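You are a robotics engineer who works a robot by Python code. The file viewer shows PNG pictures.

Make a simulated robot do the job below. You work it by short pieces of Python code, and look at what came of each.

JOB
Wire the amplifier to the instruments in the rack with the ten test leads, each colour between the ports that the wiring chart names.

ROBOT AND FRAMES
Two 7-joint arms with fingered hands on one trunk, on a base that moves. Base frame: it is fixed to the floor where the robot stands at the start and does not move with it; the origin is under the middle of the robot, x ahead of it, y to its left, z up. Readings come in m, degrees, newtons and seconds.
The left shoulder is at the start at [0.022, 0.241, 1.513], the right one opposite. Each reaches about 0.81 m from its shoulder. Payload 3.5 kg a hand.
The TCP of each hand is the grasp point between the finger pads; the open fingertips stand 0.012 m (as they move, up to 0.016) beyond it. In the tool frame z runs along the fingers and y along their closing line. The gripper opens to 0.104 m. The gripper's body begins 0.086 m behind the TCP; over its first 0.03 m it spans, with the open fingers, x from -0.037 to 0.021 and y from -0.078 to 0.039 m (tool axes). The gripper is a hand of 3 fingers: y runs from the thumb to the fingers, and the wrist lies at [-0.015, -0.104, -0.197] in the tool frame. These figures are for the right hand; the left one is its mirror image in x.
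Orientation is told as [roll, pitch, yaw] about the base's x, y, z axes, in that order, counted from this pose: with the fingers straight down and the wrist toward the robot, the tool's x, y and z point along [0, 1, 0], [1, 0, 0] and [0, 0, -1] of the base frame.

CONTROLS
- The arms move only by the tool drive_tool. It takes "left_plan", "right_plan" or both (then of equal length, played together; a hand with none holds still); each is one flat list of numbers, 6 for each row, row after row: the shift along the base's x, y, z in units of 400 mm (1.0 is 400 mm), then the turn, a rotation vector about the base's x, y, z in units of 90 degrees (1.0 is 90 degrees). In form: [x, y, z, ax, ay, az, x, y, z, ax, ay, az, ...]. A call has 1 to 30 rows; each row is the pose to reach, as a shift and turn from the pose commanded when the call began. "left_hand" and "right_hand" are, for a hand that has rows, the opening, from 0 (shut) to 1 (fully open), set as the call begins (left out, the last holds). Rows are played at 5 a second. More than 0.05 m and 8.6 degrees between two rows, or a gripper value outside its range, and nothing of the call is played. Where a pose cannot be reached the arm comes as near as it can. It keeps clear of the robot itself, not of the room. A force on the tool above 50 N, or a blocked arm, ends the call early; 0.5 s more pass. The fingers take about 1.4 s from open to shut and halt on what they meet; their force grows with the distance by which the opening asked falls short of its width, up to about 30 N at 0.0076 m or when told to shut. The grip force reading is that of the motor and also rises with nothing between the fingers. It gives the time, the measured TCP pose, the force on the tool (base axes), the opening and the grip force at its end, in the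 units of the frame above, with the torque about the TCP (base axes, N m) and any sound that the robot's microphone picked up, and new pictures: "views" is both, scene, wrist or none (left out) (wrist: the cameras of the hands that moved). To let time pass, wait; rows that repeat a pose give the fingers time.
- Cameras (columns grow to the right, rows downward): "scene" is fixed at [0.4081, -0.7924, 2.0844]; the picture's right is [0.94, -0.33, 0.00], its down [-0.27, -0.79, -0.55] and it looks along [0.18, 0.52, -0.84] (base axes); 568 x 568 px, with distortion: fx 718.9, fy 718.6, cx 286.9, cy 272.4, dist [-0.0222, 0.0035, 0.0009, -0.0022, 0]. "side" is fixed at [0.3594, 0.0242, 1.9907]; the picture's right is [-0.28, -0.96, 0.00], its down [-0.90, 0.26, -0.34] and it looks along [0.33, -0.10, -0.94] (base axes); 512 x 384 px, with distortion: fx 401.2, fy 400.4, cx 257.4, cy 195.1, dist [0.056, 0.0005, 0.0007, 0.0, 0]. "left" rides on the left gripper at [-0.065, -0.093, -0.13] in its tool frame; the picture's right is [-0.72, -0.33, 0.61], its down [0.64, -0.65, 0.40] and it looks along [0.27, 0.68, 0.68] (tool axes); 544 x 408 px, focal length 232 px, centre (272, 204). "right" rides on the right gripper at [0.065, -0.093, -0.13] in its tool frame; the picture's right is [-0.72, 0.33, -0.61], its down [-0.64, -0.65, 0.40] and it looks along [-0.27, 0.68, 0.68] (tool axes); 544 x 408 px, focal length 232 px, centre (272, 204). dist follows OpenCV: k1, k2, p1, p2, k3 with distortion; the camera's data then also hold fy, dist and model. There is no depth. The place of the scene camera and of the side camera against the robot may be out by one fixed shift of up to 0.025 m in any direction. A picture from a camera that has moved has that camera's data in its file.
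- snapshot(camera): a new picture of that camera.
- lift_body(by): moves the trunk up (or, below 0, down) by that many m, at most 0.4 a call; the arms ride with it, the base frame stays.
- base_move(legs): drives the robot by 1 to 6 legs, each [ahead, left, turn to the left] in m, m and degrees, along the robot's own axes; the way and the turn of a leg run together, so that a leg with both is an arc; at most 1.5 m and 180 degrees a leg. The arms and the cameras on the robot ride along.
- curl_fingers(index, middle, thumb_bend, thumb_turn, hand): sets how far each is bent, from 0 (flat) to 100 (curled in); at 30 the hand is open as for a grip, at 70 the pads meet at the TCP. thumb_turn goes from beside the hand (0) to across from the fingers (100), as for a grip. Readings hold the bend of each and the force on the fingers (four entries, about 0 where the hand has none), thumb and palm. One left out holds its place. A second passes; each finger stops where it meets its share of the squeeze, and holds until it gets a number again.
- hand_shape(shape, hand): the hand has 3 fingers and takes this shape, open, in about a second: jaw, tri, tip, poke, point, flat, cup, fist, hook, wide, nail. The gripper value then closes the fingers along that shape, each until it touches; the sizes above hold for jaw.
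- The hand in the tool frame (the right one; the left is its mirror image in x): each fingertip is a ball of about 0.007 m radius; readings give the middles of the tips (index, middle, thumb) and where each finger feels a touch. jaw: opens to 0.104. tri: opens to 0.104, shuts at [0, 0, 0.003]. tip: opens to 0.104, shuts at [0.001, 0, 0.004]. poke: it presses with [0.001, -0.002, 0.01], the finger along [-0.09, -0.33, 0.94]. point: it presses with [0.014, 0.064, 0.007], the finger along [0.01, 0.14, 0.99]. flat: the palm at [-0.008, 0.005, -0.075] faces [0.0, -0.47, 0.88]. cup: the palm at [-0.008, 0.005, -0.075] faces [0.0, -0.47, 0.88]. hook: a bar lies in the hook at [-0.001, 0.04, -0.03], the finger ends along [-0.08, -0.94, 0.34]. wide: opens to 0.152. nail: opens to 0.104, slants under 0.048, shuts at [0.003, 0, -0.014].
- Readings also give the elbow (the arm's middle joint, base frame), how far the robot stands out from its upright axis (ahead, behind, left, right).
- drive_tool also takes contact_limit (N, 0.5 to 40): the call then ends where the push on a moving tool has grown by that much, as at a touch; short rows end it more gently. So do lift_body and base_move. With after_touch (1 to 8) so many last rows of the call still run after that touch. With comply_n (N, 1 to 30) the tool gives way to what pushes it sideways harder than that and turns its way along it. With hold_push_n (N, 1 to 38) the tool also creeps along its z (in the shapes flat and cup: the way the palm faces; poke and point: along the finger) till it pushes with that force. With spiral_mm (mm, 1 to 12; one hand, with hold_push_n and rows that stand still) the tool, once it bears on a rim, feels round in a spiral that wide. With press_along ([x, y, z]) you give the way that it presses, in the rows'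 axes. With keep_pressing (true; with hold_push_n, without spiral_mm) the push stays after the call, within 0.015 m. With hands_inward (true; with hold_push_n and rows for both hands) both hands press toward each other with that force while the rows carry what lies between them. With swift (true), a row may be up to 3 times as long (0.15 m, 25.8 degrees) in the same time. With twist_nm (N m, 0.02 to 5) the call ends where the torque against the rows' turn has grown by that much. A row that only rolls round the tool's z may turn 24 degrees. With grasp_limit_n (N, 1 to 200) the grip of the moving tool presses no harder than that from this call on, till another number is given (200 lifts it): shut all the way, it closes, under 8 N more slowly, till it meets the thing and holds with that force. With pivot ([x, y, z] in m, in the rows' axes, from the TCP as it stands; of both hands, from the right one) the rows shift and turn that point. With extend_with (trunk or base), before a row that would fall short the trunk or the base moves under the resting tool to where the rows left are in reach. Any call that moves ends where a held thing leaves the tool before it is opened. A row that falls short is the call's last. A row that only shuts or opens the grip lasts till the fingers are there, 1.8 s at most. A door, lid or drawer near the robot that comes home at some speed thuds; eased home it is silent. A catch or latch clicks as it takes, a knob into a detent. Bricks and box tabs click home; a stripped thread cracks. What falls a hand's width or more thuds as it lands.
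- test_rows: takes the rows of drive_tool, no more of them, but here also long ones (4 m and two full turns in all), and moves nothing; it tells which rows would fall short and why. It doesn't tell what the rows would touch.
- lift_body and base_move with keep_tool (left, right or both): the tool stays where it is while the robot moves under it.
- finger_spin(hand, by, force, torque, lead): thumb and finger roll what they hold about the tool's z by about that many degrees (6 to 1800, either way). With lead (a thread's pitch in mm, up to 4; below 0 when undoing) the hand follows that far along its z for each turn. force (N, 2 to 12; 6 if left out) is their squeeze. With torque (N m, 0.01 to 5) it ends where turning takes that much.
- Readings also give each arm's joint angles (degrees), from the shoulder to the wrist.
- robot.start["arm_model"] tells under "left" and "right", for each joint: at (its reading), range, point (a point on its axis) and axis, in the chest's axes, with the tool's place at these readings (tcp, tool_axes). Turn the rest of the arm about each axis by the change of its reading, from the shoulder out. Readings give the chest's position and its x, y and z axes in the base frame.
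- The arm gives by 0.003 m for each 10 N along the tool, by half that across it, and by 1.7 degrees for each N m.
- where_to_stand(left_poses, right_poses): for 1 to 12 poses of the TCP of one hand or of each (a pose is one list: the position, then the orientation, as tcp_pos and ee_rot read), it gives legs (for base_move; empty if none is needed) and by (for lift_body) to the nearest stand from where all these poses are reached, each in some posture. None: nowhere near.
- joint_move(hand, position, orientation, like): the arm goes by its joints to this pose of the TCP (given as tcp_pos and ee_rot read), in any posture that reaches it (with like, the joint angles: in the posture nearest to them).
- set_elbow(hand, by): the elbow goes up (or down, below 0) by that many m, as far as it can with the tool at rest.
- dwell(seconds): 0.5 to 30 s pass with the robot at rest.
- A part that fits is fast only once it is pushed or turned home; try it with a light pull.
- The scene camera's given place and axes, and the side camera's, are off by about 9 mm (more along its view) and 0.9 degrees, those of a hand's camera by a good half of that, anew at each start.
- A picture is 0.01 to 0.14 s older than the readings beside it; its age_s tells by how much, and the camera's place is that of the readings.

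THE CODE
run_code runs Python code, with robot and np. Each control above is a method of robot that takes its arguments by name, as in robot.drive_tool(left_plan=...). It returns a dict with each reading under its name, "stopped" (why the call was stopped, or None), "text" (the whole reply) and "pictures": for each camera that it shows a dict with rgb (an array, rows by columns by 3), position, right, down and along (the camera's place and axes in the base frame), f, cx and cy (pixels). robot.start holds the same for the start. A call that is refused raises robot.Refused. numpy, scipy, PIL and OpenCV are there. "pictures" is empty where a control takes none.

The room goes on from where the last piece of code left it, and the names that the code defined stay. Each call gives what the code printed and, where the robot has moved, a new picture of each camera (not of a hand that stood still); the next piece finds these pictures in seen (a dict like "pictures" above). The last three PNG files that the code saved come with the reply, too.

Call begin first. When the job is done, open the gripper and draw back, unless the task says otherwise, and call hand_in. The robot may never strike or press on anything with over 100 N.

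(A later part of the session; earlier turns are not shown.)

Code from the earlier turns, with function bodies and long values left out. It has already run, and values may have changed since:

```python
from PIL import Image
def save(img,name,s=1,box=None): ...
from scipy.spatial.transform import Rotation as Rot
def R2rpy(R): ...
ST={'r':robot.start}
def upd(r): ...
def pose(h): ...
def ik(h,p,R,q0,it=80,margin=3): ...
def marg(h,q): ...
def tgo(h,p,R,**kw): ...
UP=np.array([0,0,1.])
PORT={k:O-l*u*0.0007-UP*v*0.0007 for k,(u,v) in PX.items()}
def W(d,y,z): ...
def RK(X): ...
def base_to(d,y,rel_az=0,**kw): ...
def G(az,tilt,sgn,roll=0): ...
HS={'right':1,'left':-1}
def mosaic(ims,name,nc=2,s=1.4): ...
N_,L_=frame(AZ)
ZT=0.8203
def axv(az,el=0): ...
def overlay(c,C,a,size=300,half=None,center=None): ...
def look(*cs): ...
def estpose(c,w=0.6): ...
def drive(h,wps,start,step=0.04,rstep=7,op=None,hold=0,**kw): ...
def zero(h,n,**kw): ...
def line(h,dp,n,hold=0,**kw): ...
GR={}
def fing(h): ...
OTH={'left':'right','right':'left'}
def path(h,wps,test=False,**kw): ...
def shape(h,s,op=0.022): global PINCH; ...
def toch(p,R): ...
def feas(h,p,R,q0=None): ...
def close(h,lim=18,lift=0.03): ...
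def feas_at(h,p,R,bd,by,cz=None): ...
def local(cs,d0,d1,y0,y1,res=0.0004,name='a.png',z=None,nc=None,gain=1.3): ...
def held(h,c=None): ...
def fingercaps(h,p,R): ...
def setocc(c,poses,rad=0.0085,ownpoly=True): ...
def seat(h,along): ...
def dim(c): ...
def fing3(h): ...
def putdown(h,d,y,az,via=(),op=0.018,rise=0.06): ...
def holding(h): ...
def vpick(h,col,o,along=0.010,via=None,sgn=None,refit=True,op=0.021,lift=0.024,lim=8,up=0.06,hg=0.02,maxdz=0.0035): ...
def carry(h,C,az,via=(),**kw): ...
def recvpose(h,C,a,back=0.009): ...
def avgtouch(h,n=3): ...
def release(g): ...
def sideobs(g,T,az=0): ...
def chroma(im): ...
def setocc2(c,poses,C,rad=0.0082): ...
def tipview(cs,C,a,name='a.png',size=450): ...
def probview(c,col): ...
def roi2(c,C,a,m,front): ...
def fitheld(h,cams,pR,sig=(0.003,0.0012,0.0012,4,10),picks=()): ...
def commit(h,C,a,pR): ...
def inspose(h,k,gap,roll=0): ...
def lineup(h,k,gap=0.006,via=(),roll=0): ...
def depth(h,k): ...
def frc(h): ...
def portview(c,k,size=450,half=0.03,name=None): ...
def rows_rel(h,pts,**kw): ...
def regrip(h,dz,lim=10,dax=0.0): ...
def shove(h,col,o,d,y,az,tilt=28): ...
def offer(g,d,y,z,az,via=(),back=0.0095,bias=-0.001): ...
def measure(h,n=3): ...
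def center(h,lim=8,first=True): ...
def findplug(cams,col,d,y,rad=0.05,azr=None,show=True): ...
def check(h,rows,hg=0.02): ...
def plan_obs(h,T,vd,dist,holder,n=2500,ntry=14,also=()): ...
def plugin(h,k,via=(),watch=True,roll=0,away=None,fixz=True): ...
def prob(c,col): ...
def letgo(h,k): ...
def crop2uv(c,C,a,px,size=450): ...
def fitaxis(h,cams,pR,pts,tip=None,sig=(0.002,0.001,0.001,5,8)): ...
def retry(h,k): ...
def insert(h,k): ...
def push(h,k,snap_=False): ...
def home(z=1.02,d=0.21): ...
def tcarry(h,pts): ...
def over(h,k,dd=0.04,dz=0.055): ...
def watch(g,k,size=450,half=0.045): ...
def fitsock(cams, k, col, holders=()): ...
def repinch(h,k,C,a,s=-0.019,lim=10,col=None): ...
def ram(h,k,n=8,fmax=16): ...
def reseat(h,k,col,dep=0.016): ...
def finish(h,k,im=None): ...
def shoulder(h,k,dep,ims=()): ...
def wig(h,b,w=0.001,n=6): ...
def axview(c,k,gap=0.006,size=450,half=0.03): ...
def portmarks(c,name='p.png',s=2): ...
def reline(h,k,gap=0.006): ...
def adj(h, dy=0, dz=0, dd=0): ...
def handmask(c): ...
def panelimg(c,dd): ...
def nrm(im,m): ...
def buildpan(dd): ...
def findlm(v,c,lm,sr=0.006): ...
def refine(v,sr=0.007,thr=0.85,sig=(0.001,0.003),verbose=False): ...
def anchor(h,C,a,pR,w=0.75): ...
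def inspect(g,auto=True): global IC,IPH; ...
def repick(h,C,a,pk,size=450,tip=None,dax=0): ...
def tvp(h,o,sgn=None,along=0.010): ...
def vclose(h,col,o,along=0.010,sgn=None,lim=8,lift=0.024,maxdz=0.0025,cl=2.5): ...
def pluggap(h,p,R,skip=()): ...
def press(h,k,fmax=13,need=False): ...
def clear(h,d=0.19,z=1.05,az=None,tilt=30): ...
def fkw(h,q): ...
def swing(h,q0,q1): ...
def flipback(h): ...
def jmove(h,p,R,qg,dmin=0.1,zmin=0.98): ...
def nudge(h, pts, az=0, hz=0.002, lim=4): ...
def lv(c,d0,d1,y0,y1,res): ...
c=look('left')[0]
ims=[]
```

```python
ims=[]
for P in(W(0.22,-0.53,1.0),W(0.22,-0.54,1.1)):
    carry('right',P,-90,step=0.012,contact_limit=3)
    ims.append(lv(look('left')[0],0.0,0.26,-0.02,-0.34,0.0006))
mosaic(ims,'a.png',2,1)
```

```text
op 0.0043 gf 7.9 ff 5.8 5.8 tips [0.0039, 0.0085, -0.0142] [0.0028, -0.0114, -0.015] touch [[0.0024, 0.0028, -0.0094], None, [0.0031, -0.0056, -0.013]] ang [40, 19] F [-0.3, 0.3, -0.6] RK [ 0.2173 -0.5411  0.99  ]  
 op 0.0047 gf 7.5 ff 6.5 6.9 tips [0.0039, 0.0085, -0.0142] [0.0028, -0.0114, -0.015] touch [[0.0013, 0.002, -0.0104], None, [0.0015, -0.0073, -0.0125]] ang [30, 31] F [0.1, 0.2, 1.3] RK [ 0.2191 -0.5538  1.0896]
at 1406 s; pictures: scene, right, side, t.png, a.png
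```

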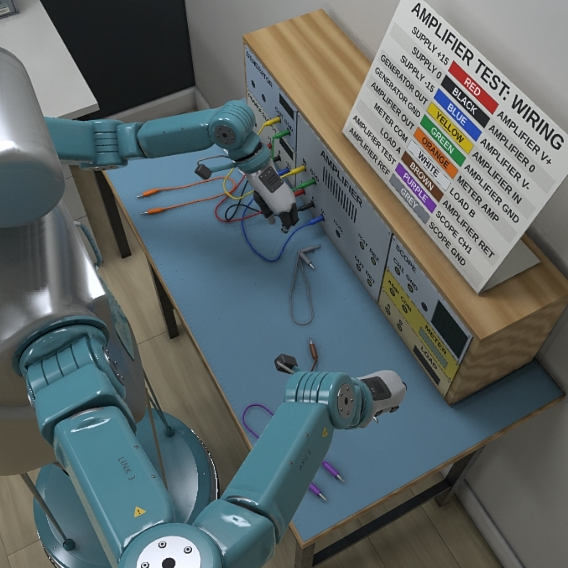

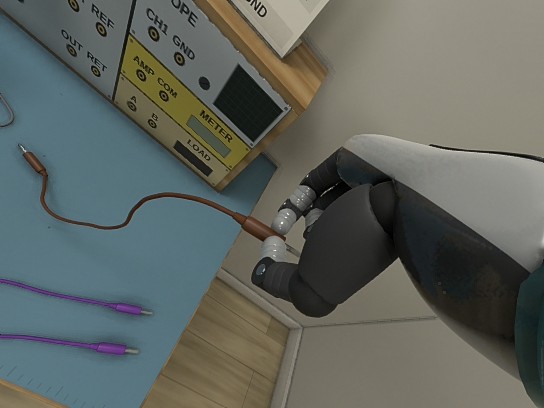

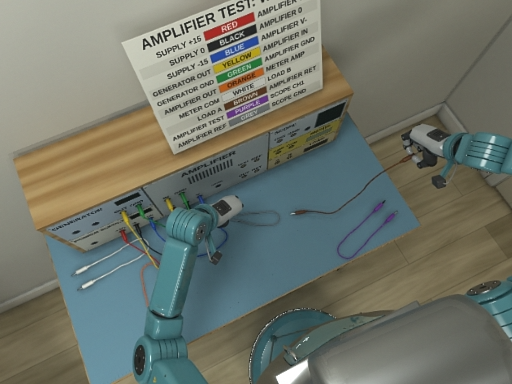

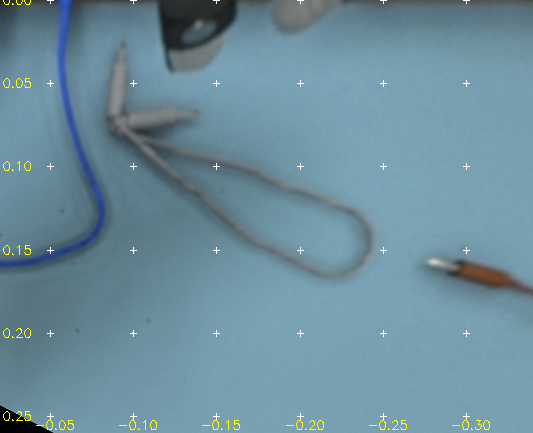

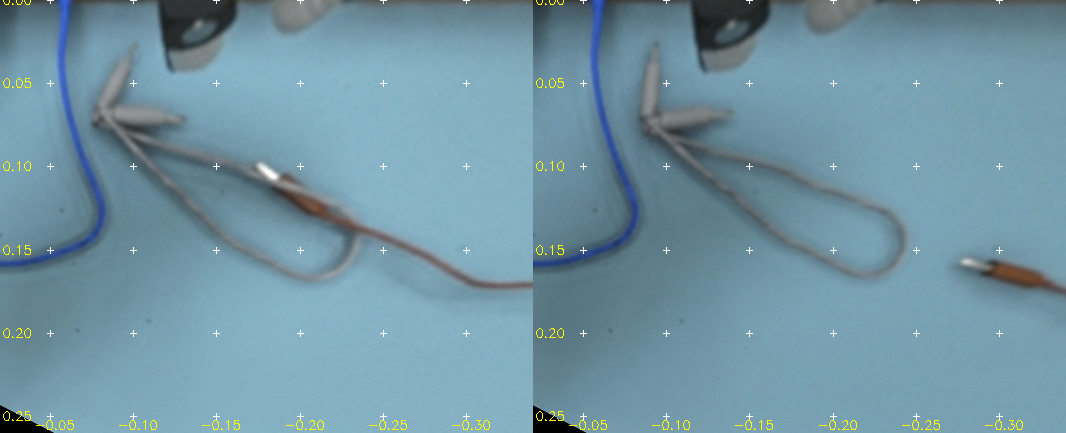

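```python
tgo('left',W(0.22,0.0,1.03),G(-5,35,-1))
carry('right',W(0.2,-0.36,1.06),-40,via=[(W(0.22,-0.45,1.08),-70)],step=0.02)
base_to(0.615,-0.30);fing('right')
carry('right',W(0.16,-0.37,0.98),-20,step=0.02)
shape('left','tip',0.024)
offer('right',0.14,-0.35,0.925,-20)
C,a=inspect('right')
```

```text
op 0.0047 gf 7.6 ff 6.7 7.0 tips [0.0039, 0.0085, -0.0142] [0.0028, -0.0114, -0.015] touch [[0.0005, 0.0028, -0.0096], None, [0.0026, -0.0074, -0.0109]] ang [39, 46] F [0.0, -0.3, 0.0] RK [ 0.1898 -0.3699  1.0504]  
base [ 0.6159 -0.3026  0.    ] -0.009824523174522426 None
 op 0.0047 gf 8.2 ff 6.7 7.0 tips [0.0039, 0.0085, -0.0142] [0.0028, -0.0114, -0.015] touch [[0.0003, 0.0032, -0.0099], None, [0.0018, -0.0074, -0.0098]] ang [39, 52] F [-0.8, 1.2, -0.4] RK [ 0.1854 -0.5017  1.0501]  
Traceback (most recent call last):
  File "code162", line 5, in <module>
    carry('right',W(0.16,-0.37,0.98),-20,step=0.02)
    ~~~~~^^^^^^^^^^^^^^^^^^^^^^^^^^^^^^^^^^^^^^^^^^
  File "code51", line 33, in carry
    if not t.startswith('every row'):raise RuntimeError(t)
                                     ^^^^^^^^^^^^^^^^^^^^^
RuntimeError: right hand would fall short: row 4 (row 4: joint 1, 2 at its end (1 is at the shoulder); short by 0.034 m and 4.0 degrees; another posture of the arm reaches the last pose; with extend_with the robot looks for a place from which the rows are in reach)
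right fingertips at the last pose, as now bent (base frame): [[0.698, -0.245, 0.984], [0.709, -0.257, 1.029], [0.695, -0.265, 0.985]]
at 1413 s; pictures: scene, right, left, side
```

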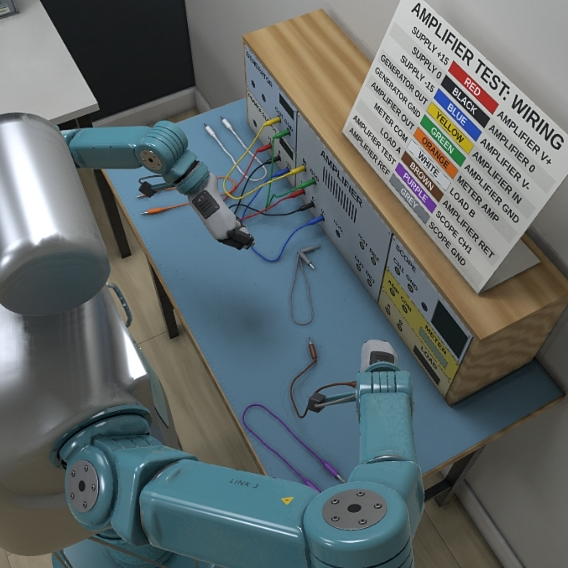

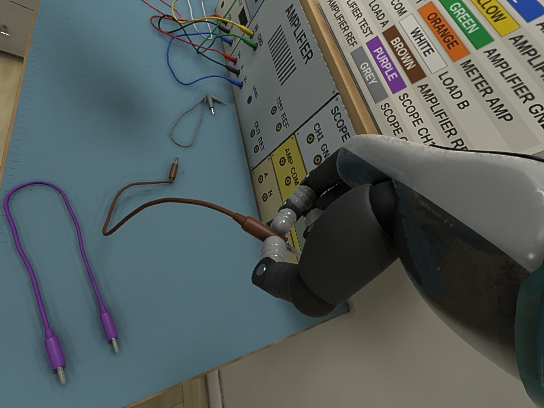

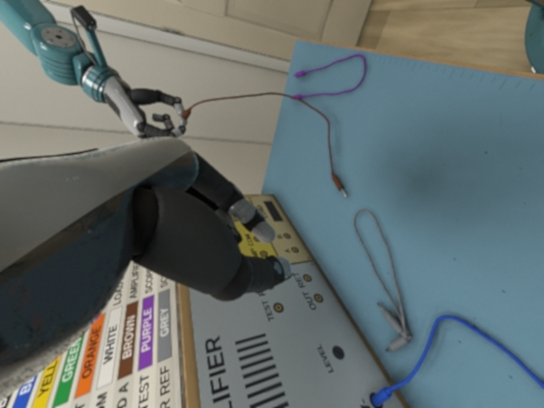

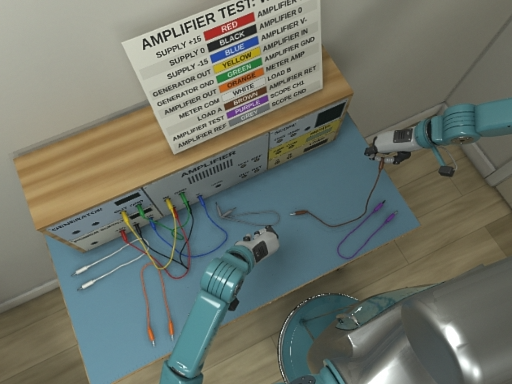

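```python
print(ST['r']['right_joint angles'],ST['r'].get('right_elbow'),ST['r']['chest position'])
upd(robot.set_elbow(hand='right',by=-0.15));print(ST['r']['right_joint angles'],ST['r'].get('right_elbow'));fing('right')
print(tcarry('right',[(W(0.16,-0.37,0.98),-20),(W(0.14,-0.35,0.925),-20)])[:300])
```

```text
[-40.7, 133.2, 25.3, 122.4, 93.8, -15.4, 12.4] [0.5217, -0.6725, 1.4133] [0.2549, -0.2623, 1.2802]
[-64.1, 117.5, 58.3, 122.6, 84.4, -37.9, 11.6] [0.5149, -0.7225, 1.3224]
 op 0.0047 gf 8.0 ff 6.3 6.3 tips [0.0039, 0.0085, -0.0142] [0.0028, -0.0114, -0.015] touch [[0.0009, 0.003, -0.01], None, [0.0021, -0.0059, -0.0125]] ang [37, 24] F [0.4, -0.4, -0.4] RK [ 0.1848 -0.5018  1.049 ]  
right hand would fall short: row 4, 5, 6 (row 4: joint 1, 2 at its end (1 is at the shoulder); short by 0.033 m and 4.0 degrees; another posture of the arm reaches the last pose; with extend_with the robot looks for a place from which the rows are in reach)
right fingertips at the last pose, as now
at 1416 s; pictures: scene, side
```

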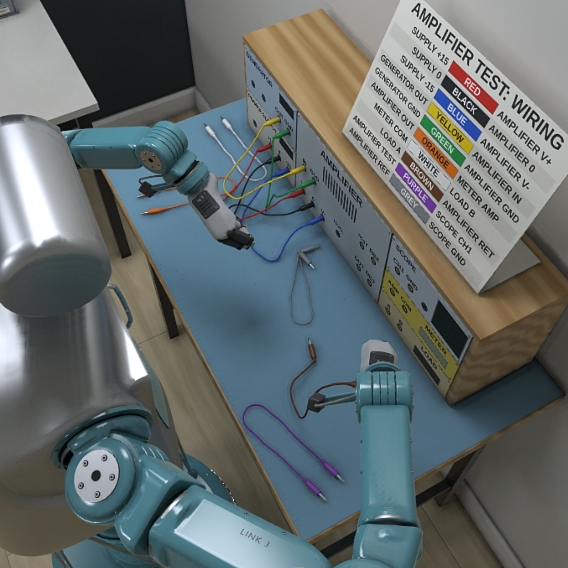

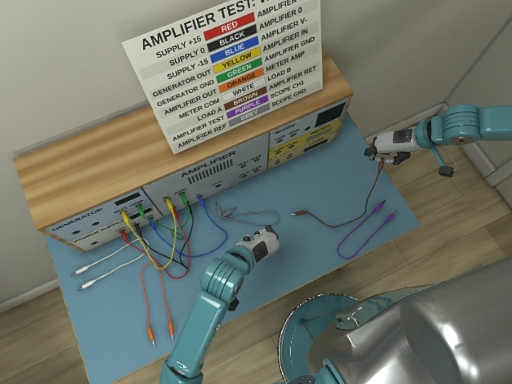

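```python
q0=np.array(ST['r']['right_joint angles']);p,R=pose('right')
for qg in([10,60,10,122,80,-60,0],[20,70,-10,122,80,-50,0]):
    m,q1=feas('right',p,R,qg);print(m,np.round(q1),*swing('right',q0,q1),max(np.degrees(Rot.from_matrix(fkw('right',q0+(q1-q0)*t)[1]@R.T).magnitude()) for t in np.linspace(0,1,11)))
```

```text
21.53700632110177 [ 50.  57. -42. 122.  73. -72.   3.] [ 0.18 -0.68  1.03  0.13  1.02  0.29] [ 0.21 -0.5   1.06] 24.189232581775425
21.537014724890525 [ 52.  58. -44. 122.  73. -70.   4.] [ 0.18 -0.68  1.03  0.13  1.02  0.29] [ 0.21 -0.5   1.06] 24.108576822579536
at 1416 s; pictures: none, as the robot has not moved
```

```python
def rebranch(h,show=True,dy=(0,0.05,0.1),dd=(0,0.04),go=True):
    q0=np.array(ST['r'][h+'_joint angles']);p0,R=pose(h);c=[]
    for y_ in dy:
      for d_ in dd:
        p=p0-HS[h]*L_*y_-N_*d_
        for j1 in(-50,-30,-10,10,30,50):
            for j2 in(60,75):
                qg=np.array([j1,j2,q0[0]+q0[2]-j1+10,q0[3],q0[4],-60,q0[6]]);q1,ep,er=ik(h,*toch(p,R),qg,it=15)
                if ep<0.001 and er<0.5 and marg(h,q1)>8 and q1[1]<78 and q1[5]<-20:
                    P=[fkw(h,q0+(q1-q0)*t) for t in np.linspace(0,1,9)]
                    c.append((max(np.linalg.norm(x[0]-p0) for x in P)+0.002*max(np.degrees(Rot.from_matrix(x[1]@R.T).magnitude()) for x in P),p,q1))
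    c.sort(key=lambda x:x[0]);cost,p,q1=c[0];sw=swing(h,q0,q1);print(round(cost,3),RK(p),np.round(q1),*sw)
    if go:
        if sw[0][3]<0.07 or sw[0][4]<0.9 or sw[0][5]<0.06:raise RuntimeError('unsafe')
        r=upd(robot.joint_move(hand=h,position=[float(x) for x in p],orientation=[float(x) for x in R2rpy(R)],like=[float(x) for x in q1]));print(r[h+'_joint angles'],r['stopped'],RK(pose(h)[0]))
rebranch('right',go=False)
```

```text
0.192 [ 0.2248 -0.5518  1.049 ] [ 48.  75. -44. 129.  82. -60.  -1.] [ 0.18 -0.66  1.05  0.13  1.03  0.29] [ 0.22 -0.5   1.07]
at 1416 s; pictures: none, as the robot has not moved
```

```python
base_to(0.615,-0.16,keep_tool='right');fing('right');print(ST['r']['right_joint angles'])
rebranch('right',dy=(0,0.03),dd=(0,0.03,0.06),go=False)
```

```text
base [ 0.6097 -0.1629  0.    ] 0.090175476825479 None
 op 0.0047 gf 8.0 ff 6.3 6.4 tips [0.0039, 0.0085, -0.0142] [0.0028, -0.0114, -0.015] touch [[0.0012, 0.0032, -0.0096], None, [0.002, -0.0063, -0.0124]] ang [41, 27] F [-0.7, 0.5, 0.4] RK [ 0.1854 -0.5021  1.0505]  
[-59.7, 98.5, 56.0, 111.0, 107.9, -47.2, -29.7]
0.058 [ 0.2154 -0.5021  1.0505] [ 10.  78.  -3. 118.  95. -64. -25.] [ 0.18 -0.54  1.05  0.14  1.04  0.42] [ 0.22 -0.5   1.06]
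at 1419 s; pictures: scene, left, side
```

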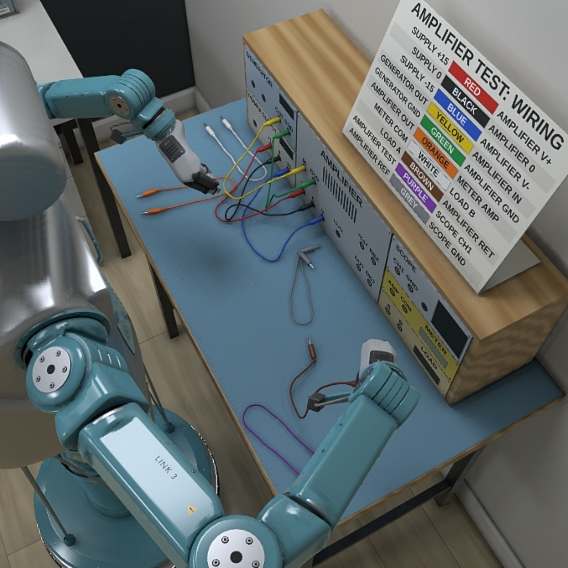

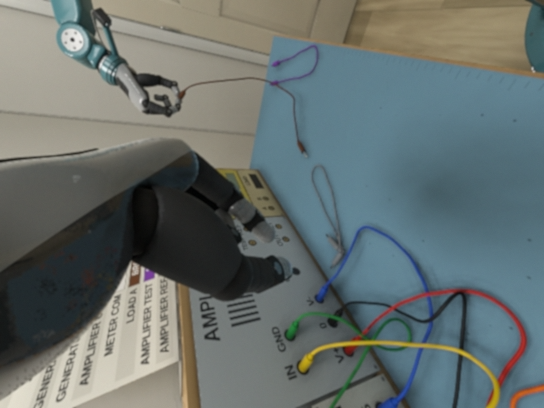

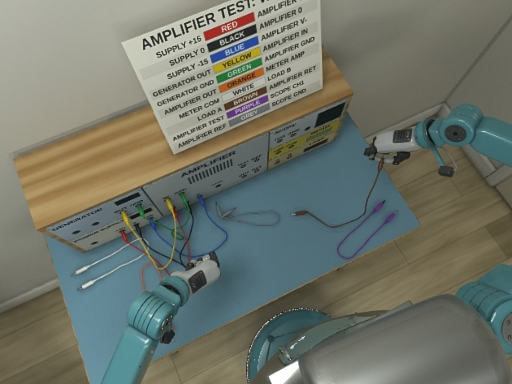

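```python
rebranch('right',dy=(0,0.03),dd=(0,0.03,0.06));fing('right')
carry('right',W(0.16,-0.37,0.97),-20,via=[(W(0.2,-0.47,0.99),-30)],step=0.02);print(ST['r']['right_joint angles'])
tgo('left',W(0.24,0.03,1.04),G(-5,40,-1))
base_to(0.615,-0.30,keep_tool='right');fing('right');print(ST['r']['right_joint angles'])
shape('left','tip',0.024)
offer('right',0.14,-0.35,0.925,-20)
C,a=inspect('right')
```

```text
0.058 [ 0.2154 -0.5021  1.0505] [ 10.  78.  -3. 118.  95. -64. -25.] [ 0.18 -0.54  1.05  0.14  1.04  0.42] [ 0.22 -0.5   1.06]
[10.6, 76.5, -3.4, 117.1, 94.0, -64.6, -24.7] None [ 0.215  -0.5029  1.0494]
 op 0.0044 gf 7.8 ff 6.9 6.9 tips [0.0039, 0.0085, -0.0142] [0.0028, -0.0114, -0.015] touch [[-0.0003, 0.0021, -0.0087], None, [0.0018, -0.0065, -0.0124]] ang [41, 28] F [0.0, -0.1, -0.3] RK [ 0.215  -0.5029  1.0494]  
 op 0.0044 gf 7.7 ff 6.9 6.8 tips [0.0039, 0.0085, -0.0142] [0.0028, -0.0114, -0.015] touch [[0.0002, 0.0015, -0.0083], None, [0.003, -0.008, -0.0116]] ang [40, 45] F [-0.1, 0.0, 0.8] RK [ 0.1467 -0.3744  0.9609]  
[38.4, 43.3, -32.5, 99.0, 76.8, -75.8, -39.2]
base [ 0.6159 -0.2967  0.    ] -0.10982452317452207 None
 op 0.0044 gf 7.9 ff 6.6 6.5 tips [0.0039, 0.0085, -0.0142] [0.0028, -0.0114, -0.015] touch [[0.001, 0.0025, -0.009], None, [0.0018, -0.0067, -0.0118]] ang [41, 34] F [0.1, 0.2, 0.3] RK [ 0.1489 -0.3724  0.9611]  
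[44.9, 26.1, -43.1, 98.4, 61.8, -75.9, -23.7]
 op 0.0044 gf 8.3 ff 6.7 6.6 tips [0.0039, 0.0085, -0.0142] [0.0028, -0.0114, -0.015] touch [[0.0006, 0.0019, -0.0091], None, [0.0019, -0.0058, -0.0119]] ang [38, 29] F [-0.6, -0.7, -0.5] RK [ 0.1274 -0.3534  0.9142]  
held fit [ 5.3  0.9 -0.  -5.6 21.4] [('right', 0.148), ('left', 0.138)] tip [ 0.1083 -0.3649  0.9343] az -25.5 el 20.5
 off 1.8 8.3; off -0.0 8.7;
 op 0.0046 gf 3.8 ff 3.5 3.4 tips [-0.0006, 0.0096, 0.0048] [-0.0003, -0.0108, 0.0034] touch [[-0.0005, 0.0054, 0.0047], None, [-0.0006, -0.0057, 0.0046]] ang [-1, 13] F [0.3, 0.5, -0.2] RK [ 0.1444 -0.3462  0.9239]  
 op 0.0046 gf 3.6 ff 3.5 3.3 tips [-0.0006, 0.0096, 0.0048] [-0.0003, -0.0108, 0.0034] touch [[-0.001, 0.0059, 0.0042], None, [-0.0017, -0.0062, 0.0037]] ang [-9, 4] F [0.2, 0.5, -0.4] RK [ 0.1445 -0.3463  0.924 ]  
 off -0.7 3.5;landmarks 7 9 7
held fit [-4.1  1.2 -2.2 -7.6  9.7] [('right', 0.119), ('right', 0.086)] tip [ 0.1098 -0.3583  0.9287] az -17.8 el 11.2
anchor shift mm [ 0.9 -2.2]
at 1449 s; pictures: scene, right, left, side, o.png, a.png
```

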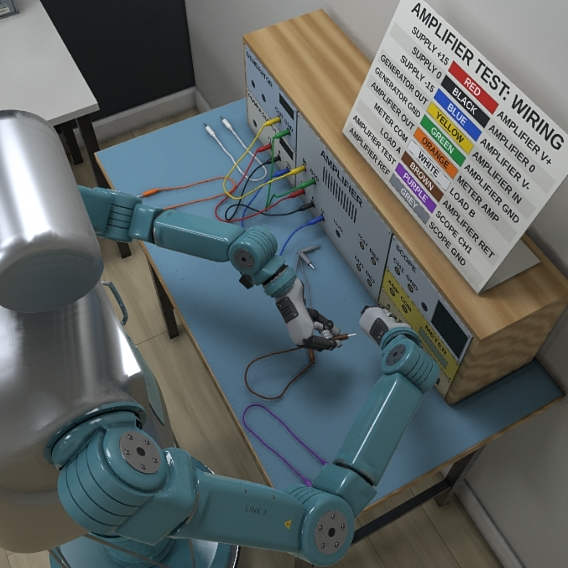

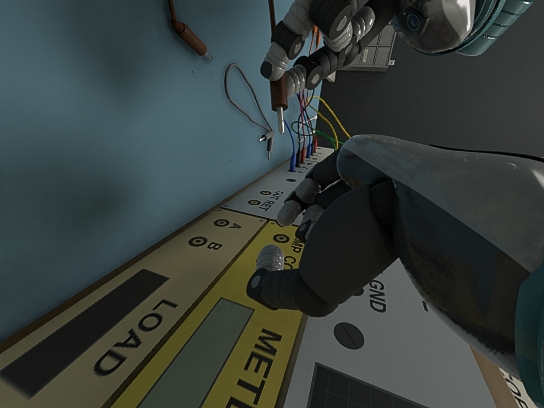

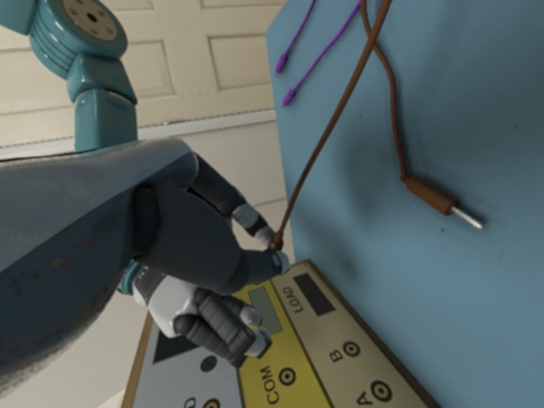

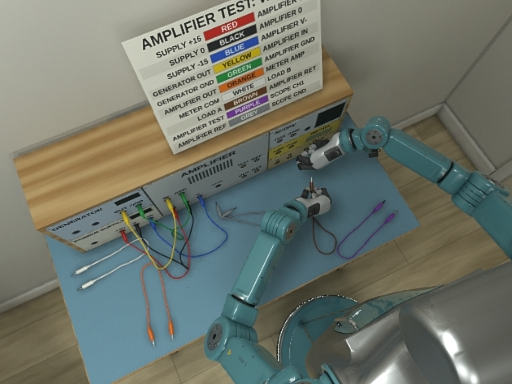

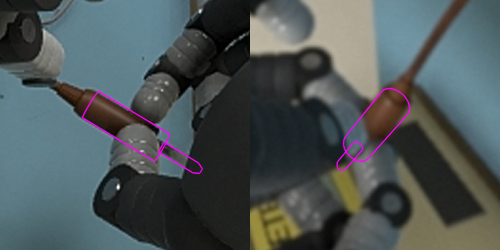

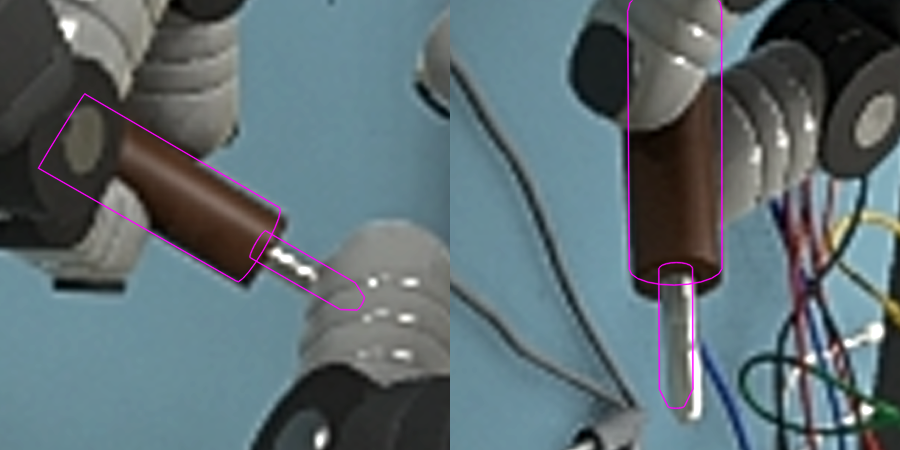

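```python
C,a=repick('left',C,a,[(165,180),(264,246),(312,274),(668,160),(677,280),(686,400)],dax=0.0013)
zero('left',2,left_hand=0,grasp_limit_n=9)
plugin('left','LA',via=over('left','LA'))
```

```text
axis fit [-0.  -1.6  0.1  5.9 -5.3] tip [ 0.1107 -0.3592  0.9301] az -23.8 el 16.5
anchor shift mm [-1.2 -0.4]
corr [ 0.0001  0.0002 -0.0009]
 op 0.0055 gf 4.1 ff 4.2 4.0 tips [-0.0007, 0.0106, 0.0041] [-0.0006, -0.0104, 0.0026] touch [[-0.0013, 0.005, 0.0039], None, [-0.0009, -0.0057, 0.0044]] ang [-2, 21] F [-0.8, 0.3, 0.3] RK [ 0.0433 -0.3139  0.8594]  
tip - port [ 0.0057  0.0001 -0.0004]
held fit [ 0.4 -0.  -0.3 -0.1 -0.6] [('right', 0.106)] tip [ 0.0053 -0.3129  0.8558] az 0.2 el 0.5
first touch [-0.0064 -0.001   0.0007] [1.2 0.2 0.4] 
nudge [-0.0092 -0.0004 -0.0014] [ 2.6 -0.4 -0. ] [-30, 18] 
 op 0.0 gf 5.5 ff 1.8 0.7 tips [-0.0018, 0.0033, 0.004] [-0.0004, -0.0098, 0.0029] touch [[0.0027, 0.0035, 0.0077], None, [0.0033, -0.0067, 0.0074]] ang [87, 55] F [-0.7, -0.28, 0.04] RK [ 0.0465 -0.3139  0.8581]  
  press [-0.0092 -0.002  -0.0011] [ 5.7 -0.7  0.9] 1.9 1.8 
  press [-0.0104 -0.0014  0.001 ] [ 9.6 -0.7  0.8] 4.0 2.5 
  press [-0.0134 -0.0021  0.0005] [11.2 -1.3  1.8] 5.8 3.0 
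  press [-0.0159 -0.0005  0.0006] [ 9.9 -2.2  0.2] 5.5 2.5 snap
  press [-0.0175 -0.0017  0.0009] [15.3 -1.6  1.5] 8.3 4.7 
SNAP
at 1480 s; pictures: scene, right, left, side, a.png, b.png
```

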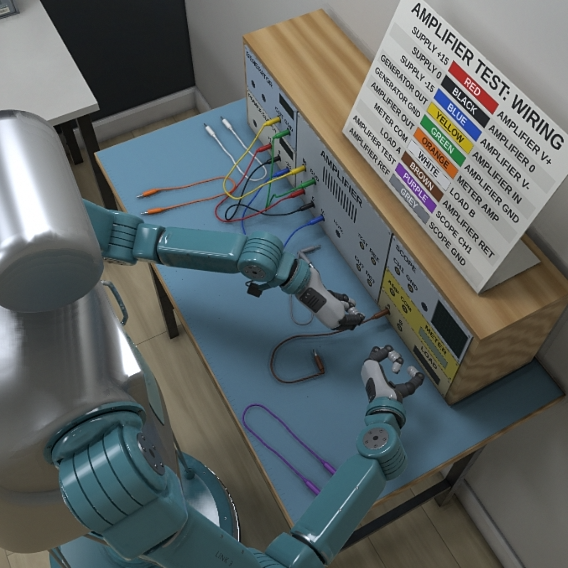

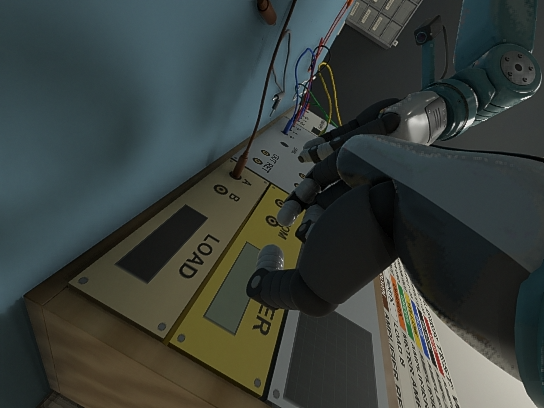

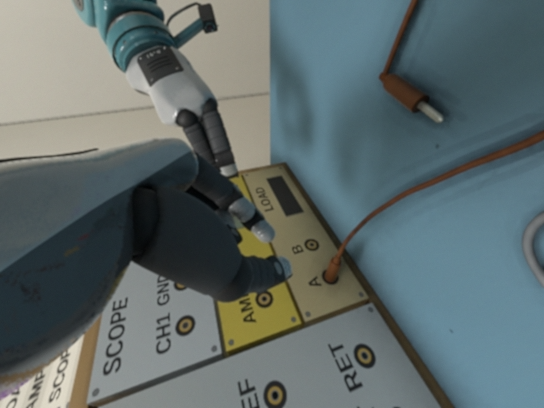

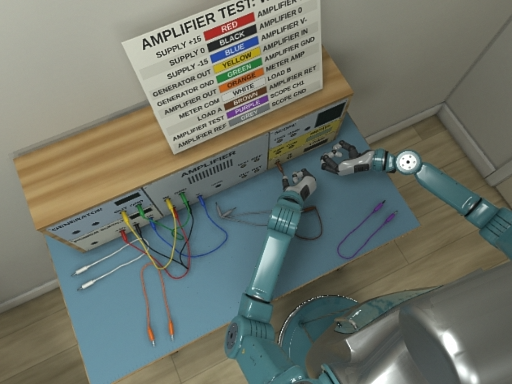

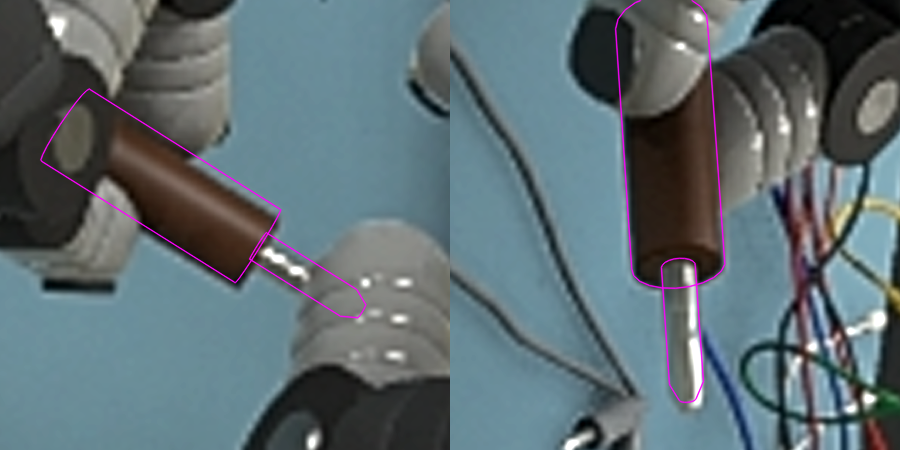

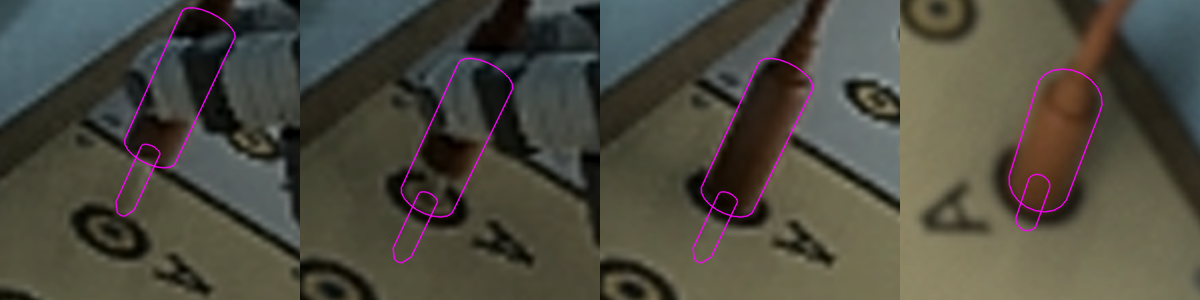

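```python
_path2=path
def path(h,wps,test=False,**kw):
    r=_path2(h,wps,test=test,**kw)
    if not test:
        q=r[h+'_joint angles']
        if q[1]>85 or q[5]>-12:print('POSTURE',h,q)
    return r
clear('right',z=1.02);clear('left',z=1.02)
shape('right','tip',0.024);shape('left','nail')
tgo('left',W(0.13,-0.29,0.95),G(65,0,-1))
TS=look('left')
o=findplug(TS[:1],'brown',0.165,-0.335,rad=0.03)
```

```text
brown 0.41 d 0.1674 y -0.3357 z 0.8245 az 80.5 el 1.1 [('left', 0.9)]
at 1496 s; pictures: scene, right, left, side, f.png
```

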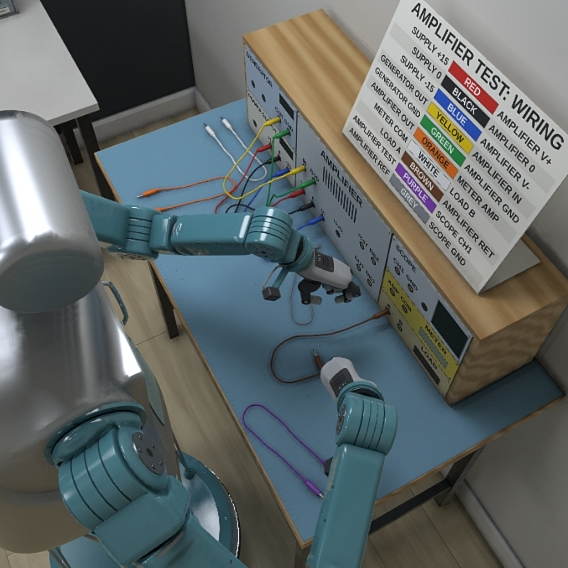

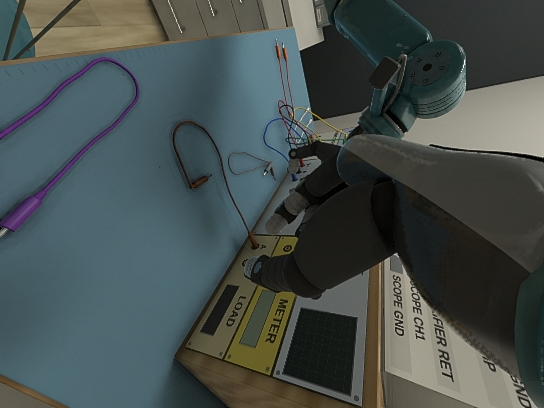

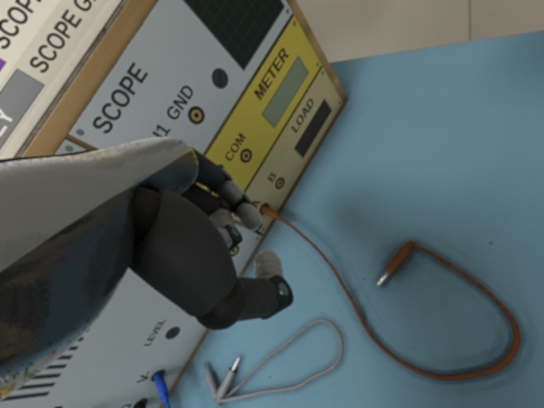

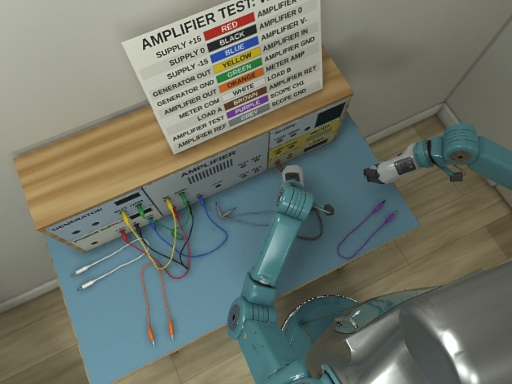

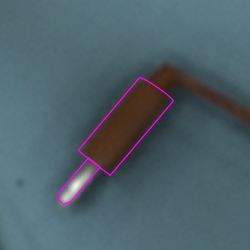

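```python
tgo('right',W(0.2,-0.53,1.02),G(10,40,1))
o=vpick('left','brown',o,along=0.010,refit=False)
offer('left',0.145,-0.25,0.925,22,via=[(W(0.17,-0.30,0.92),60)])
C,a=inspect('left')
```

```text
touch dz 0.0007 [[-0.0056, 0.0135, -0.0066], None, None] True
 op 0.0055 gf 8.1 ff 6.0 5.9 tips [-0.0042, 0.0082, -0.0141] [-0.002, -0.0113, -0.0159] touch [[-0.0037, 0.0031, -0.0148], None, [-0.0033, -0.0077, -0.0142]] ang [-8, 25] F [0.8, -0.1, -0.9] RK [ 0.1637 -0.3218  0.836 ]  
 op 0.0054 gf 7.5 ff 5.8 5.7 tips [-0.0042, 0.0082, -0.0141] [-0.002, -0.0113, -0.0159] touch [[-0.0045, 0.0031, -0.0135], None, [-0.0037, -0.0072, -0.0138]] ang [7, 27] F [0.8, -0.4, 0.9] RK [ 0.1326 -0.2467  0.9151]  
held fit [ 9.  -4.8 -2.7 -8.4 -4.7] [('left', 0.211), ('right', 0.276)] tip [ 0.1127 -0.2271  0.9351] az 30.2 el 4.6
stopped in row 6 (right hand): the force on the tool changed by as much as was asked (hand on the other arm); the commanded pose now lies on the row's line, as far along as the tool got
 op 0.0 gf 4.2 ff 0.0 0.0 tips [0.0029, 0.0049, 0.0038] [-0.0004, -0.0057, 0.0022] touch None ang None F [-0.1, -0.51, 0.44] RK [ 0.1541 -0.2507  0.9372]  
 op 0.0049 gf 6.0 ff 4.6 4.5 tips [-0.0042, 0.0082, -0.0141] [-0.0022, -0.0132, -0.0139] touch [[-0.0025, 0.0029, -0.0114], None, [-0.0028, -0.007, -0.0111]] ang [27, 24] F [0.28, 0.62, -0.31] RK [ 0.1318 -0.246   0.9155]  
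Traceback (most recent call last):
  File "code170", line 4, in <module>
    offer('left',0.145,-0.25,0.925,22,via=[(W(0.17,-0.30,0.92),60)])
    ~~~~~^^^^^^^^^^^^^^^^^^^^^^^^^^^^^^^^^^^^^^^^^^^^^^^^^^^^^^^^^^^
  File "code74", line 21, in offer
    return center(h)
  File "code74", line 33, in center
    if not(holding(h) and holding(g)):fing(h);fing(g);raise RuntimeError('no grip at hand-over')
                                                      ^^^^^^^^^^^^^^^^^^^^^^^^^^^^^^^^^^^^^^^^^^
RuntimeError: no grip at hand-over
at 1513 s; pictures: scene, right, left, side, o.png
```

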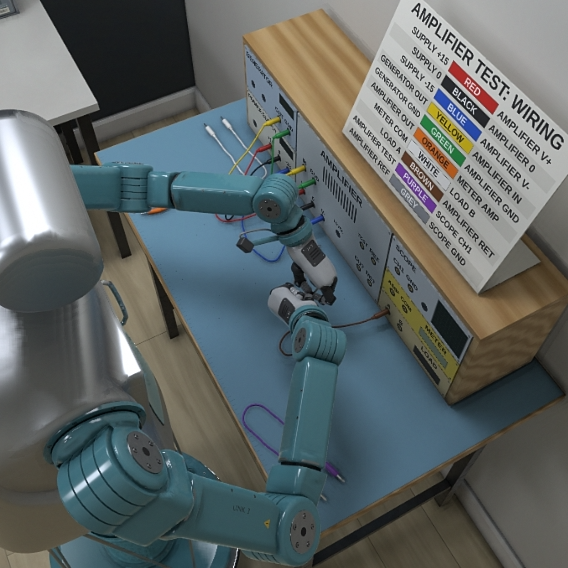

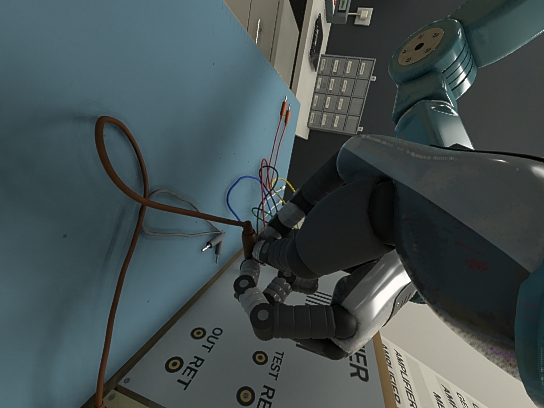

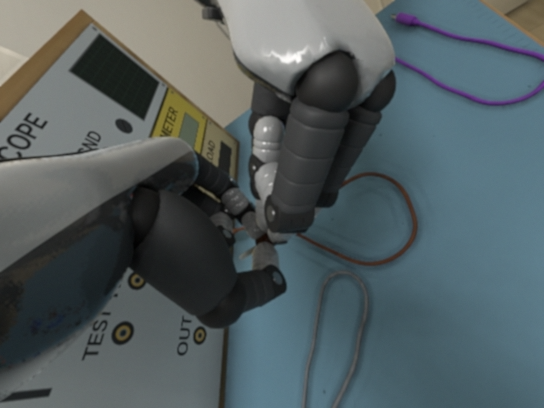

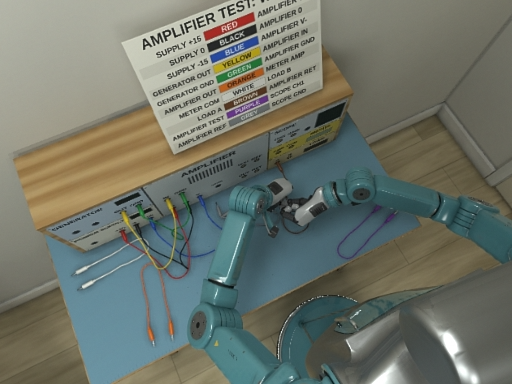

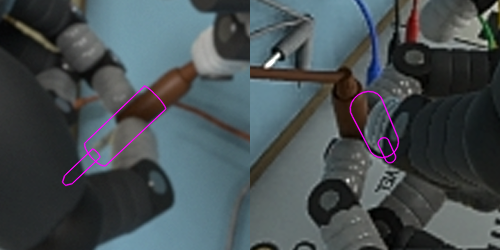

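```python
def offer(g,d,y,z,az,via=(),back=0.0095,bias=-0.001,fit=None,el=6,move=True):
    h=OTH[g];col=GR[g]['col']
    if fit is None:fit=col not in('grey','white','brown')
    if move:carry(g,W(d,y,z),az,via=via)
    seat(g,GR[g]['s']);C,a=held(g);p,R=recvpose(h,C,a,back)
    path(h,[(p-R[:,2]*0.06,R),(p-R[:,2]*0.035,R)],hg=0.005,op=0.024/0.104)
    cg,ch=look(g,h);pg,ph=estpose(cg),estpose(ch);seat(g,GR[g]['s']);C,a=held(g,cg)
    if fit:
        for c in(cg,ch):setocc2(c,{g:pg,h:ph},C)
        C2,a2=fitheld(g,[cg,ch],pg,sig=(0.002,0.001,0.001,3,8))
        if np.linalg.norm(C2-C)<0.006:C,a=C2,a2
        else:print('fit rejected')
    else:
        m=C+a*GR[g]['s'];a=axv(az,el);C=m-a*GR[g]['s']
    mosaic([overlay(c,C,a,250) for c in(cg,ch)],'o.png',2,1)
    p,R=recvpose(h,C+UP*bias,a,back)
    r=drive(h,[(p-R[:,2]*0.015,R),(p,R)],ph,step=0.008,contact_limit=3.0)
    if r['stopped']:print(r['stopped'])
    GR[h]=dict(col=col,sgn=HS[h],a=R.T@a,s=-back)
    return center(h)
p,R=pose('right');line('right',-R[:,2]*0.05,4)
offer('left',0.145,-0.25,0.925,22,move=False,el=3)
C,a=inspect('left',auto=False)
```

```text
off -1.6 5.7; off -0.7 7.4;
 op 0.0068 gf 8.7 ff 6.4 6.2 tips [0.0011, 0.0087, 0.0036] [0.0018, -0.0123, 0.0034] touch [[0.0004, 0.0042, 0.0045], None, [0.0017, -0.0053, 0.0035]] ang [11, 1] F [-0.8, -0.3, -0.3] RK [ 0.156  -0.254   0.9237]  
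 op 0.0068 gf 8.3 ff 6.4 6.3 tips [0.0011, 0.0087, 0.0036] [0.0018, -0.0123, 0.0034] touch [[0.0009, 0.004, 0.0041], None, [0.0017, -0.0064, 0.0038]] ang [6, 4] F [-0.1, -0.4, 0.7] RK [ 0.156  -0.2541  0.9237]  
 off -0.7 6.5;landmarks 2 4 10
at 1531 s; pictures: scene, right, left, side, o.png, a.png
```

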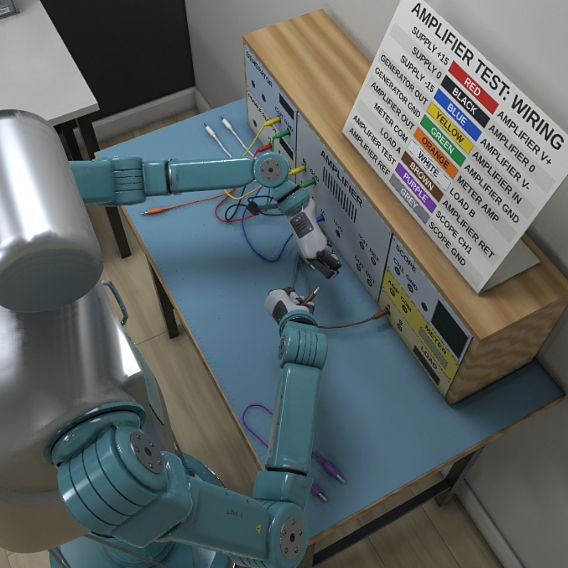

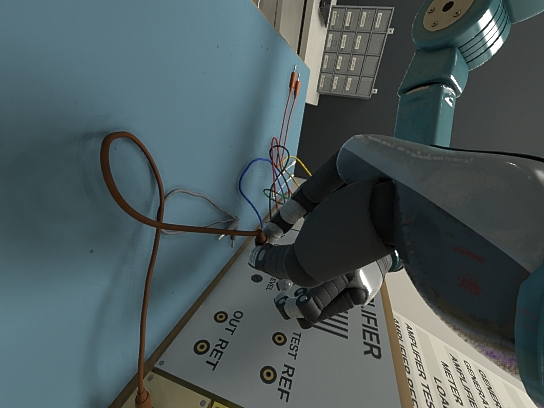

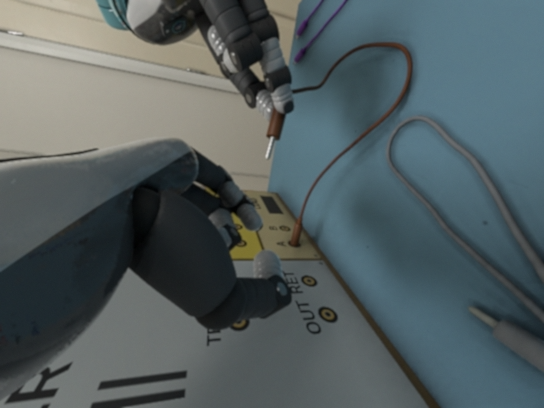

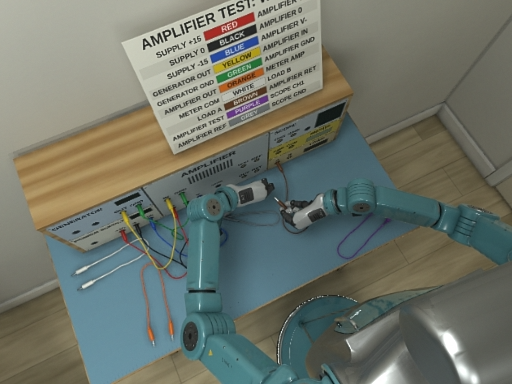

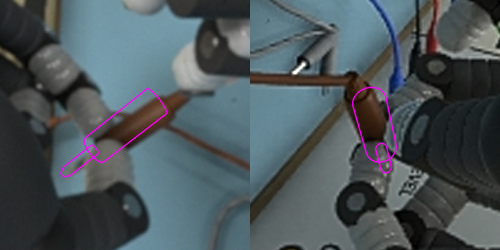

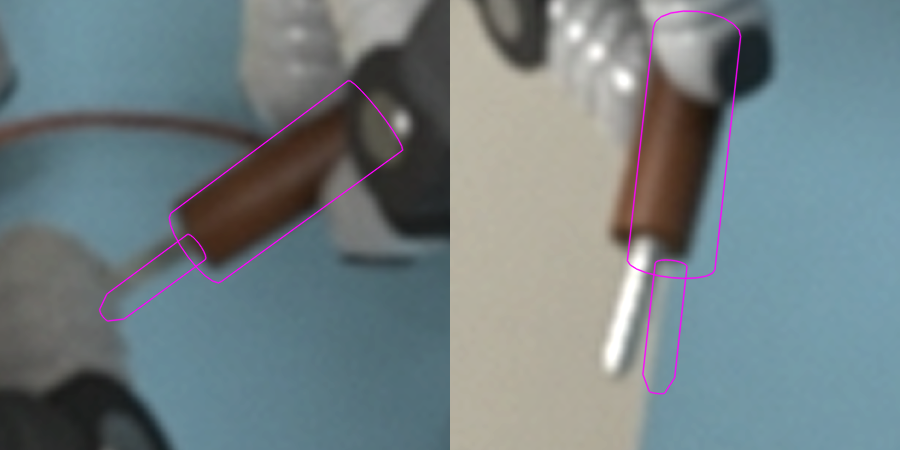

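```python
C,a=repick('right',C,a,[(300,158),(198,234),(130,277),(682,112),(648,240),(614,360)],dax=-0.002)
```

```text
axis fit [ 0.  -1.1 -0.4  4.2  9.7] tip [ 0.1175 -0.2378  0.9284] az 26.0 el 12.4
anchor shift mm [1.  0.3]
at 1531 s; pictures: a.png
```

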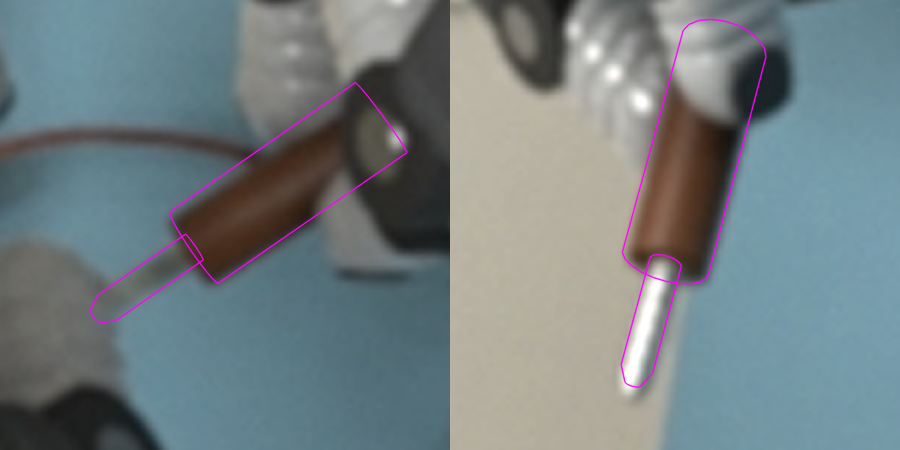

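```python
def prep(h,k,via=None,roll=0):
    via=over(h,k) if via is None else via
    g=OTH[h];pi=inspose(h,k,0.006,roll);t=path(h,list(via)+[pi,inspose(h,k,-0.012,roll)],test=True)['text']
    if not t.startswith('every row'):raise RuntimeError(t)
    print('plug gaps',pluggap(h,*inspose(h,k,-0.009,roll)))
    p,R=pose(g);s=HS[g]
    ob=plan_obs(g,PORT[k]-N_*0.008,(0.6,-s,0.25),0.2,pi,n=4000,also=[via[0],pose(h)])
    if not ob:ob=(W(0.18,RK(PORT[k])[1]-s*0.25,1.03),G(s*10,40,s))
    path(g,[(p-s*L_*0.04+UP*0.04-N_*0.02,R),ob],hg=0.008)
    lineup(h,k,via=via,roll=roll)
    cs=look(g,h,'scene');print('landmarks',[c['nlm'] for c in cs]);mosaic([axview(c,k) for c in cs],'a.png',3,1)
prep('right','RET')
```

```text
plug gaps [('LA', 0.025), ('V-', 0.133), ('AG', 0.173)]
corr [-0.      0.001   0.0001]
 op 0.0065 gf 8.4 ff 6.6 6.3 tips [0.0011, 0.0087, 0.0036] [-0.0008, -0.0123, 0.0032] touch [[0.0018, 0.0045, 0.0033], None, [0.0006, -0.0063, 0.0042]] ang [-4, 9] F [0.2, 1.0, -0.1] RK [ 0.045  -0.2414  0.8678]  
tip - port [ 0.0054  0.0005 -0.0003]
landmarks [16, 3, 16]
at 1536 s; pictures: scene, right, left, side, a.png
```

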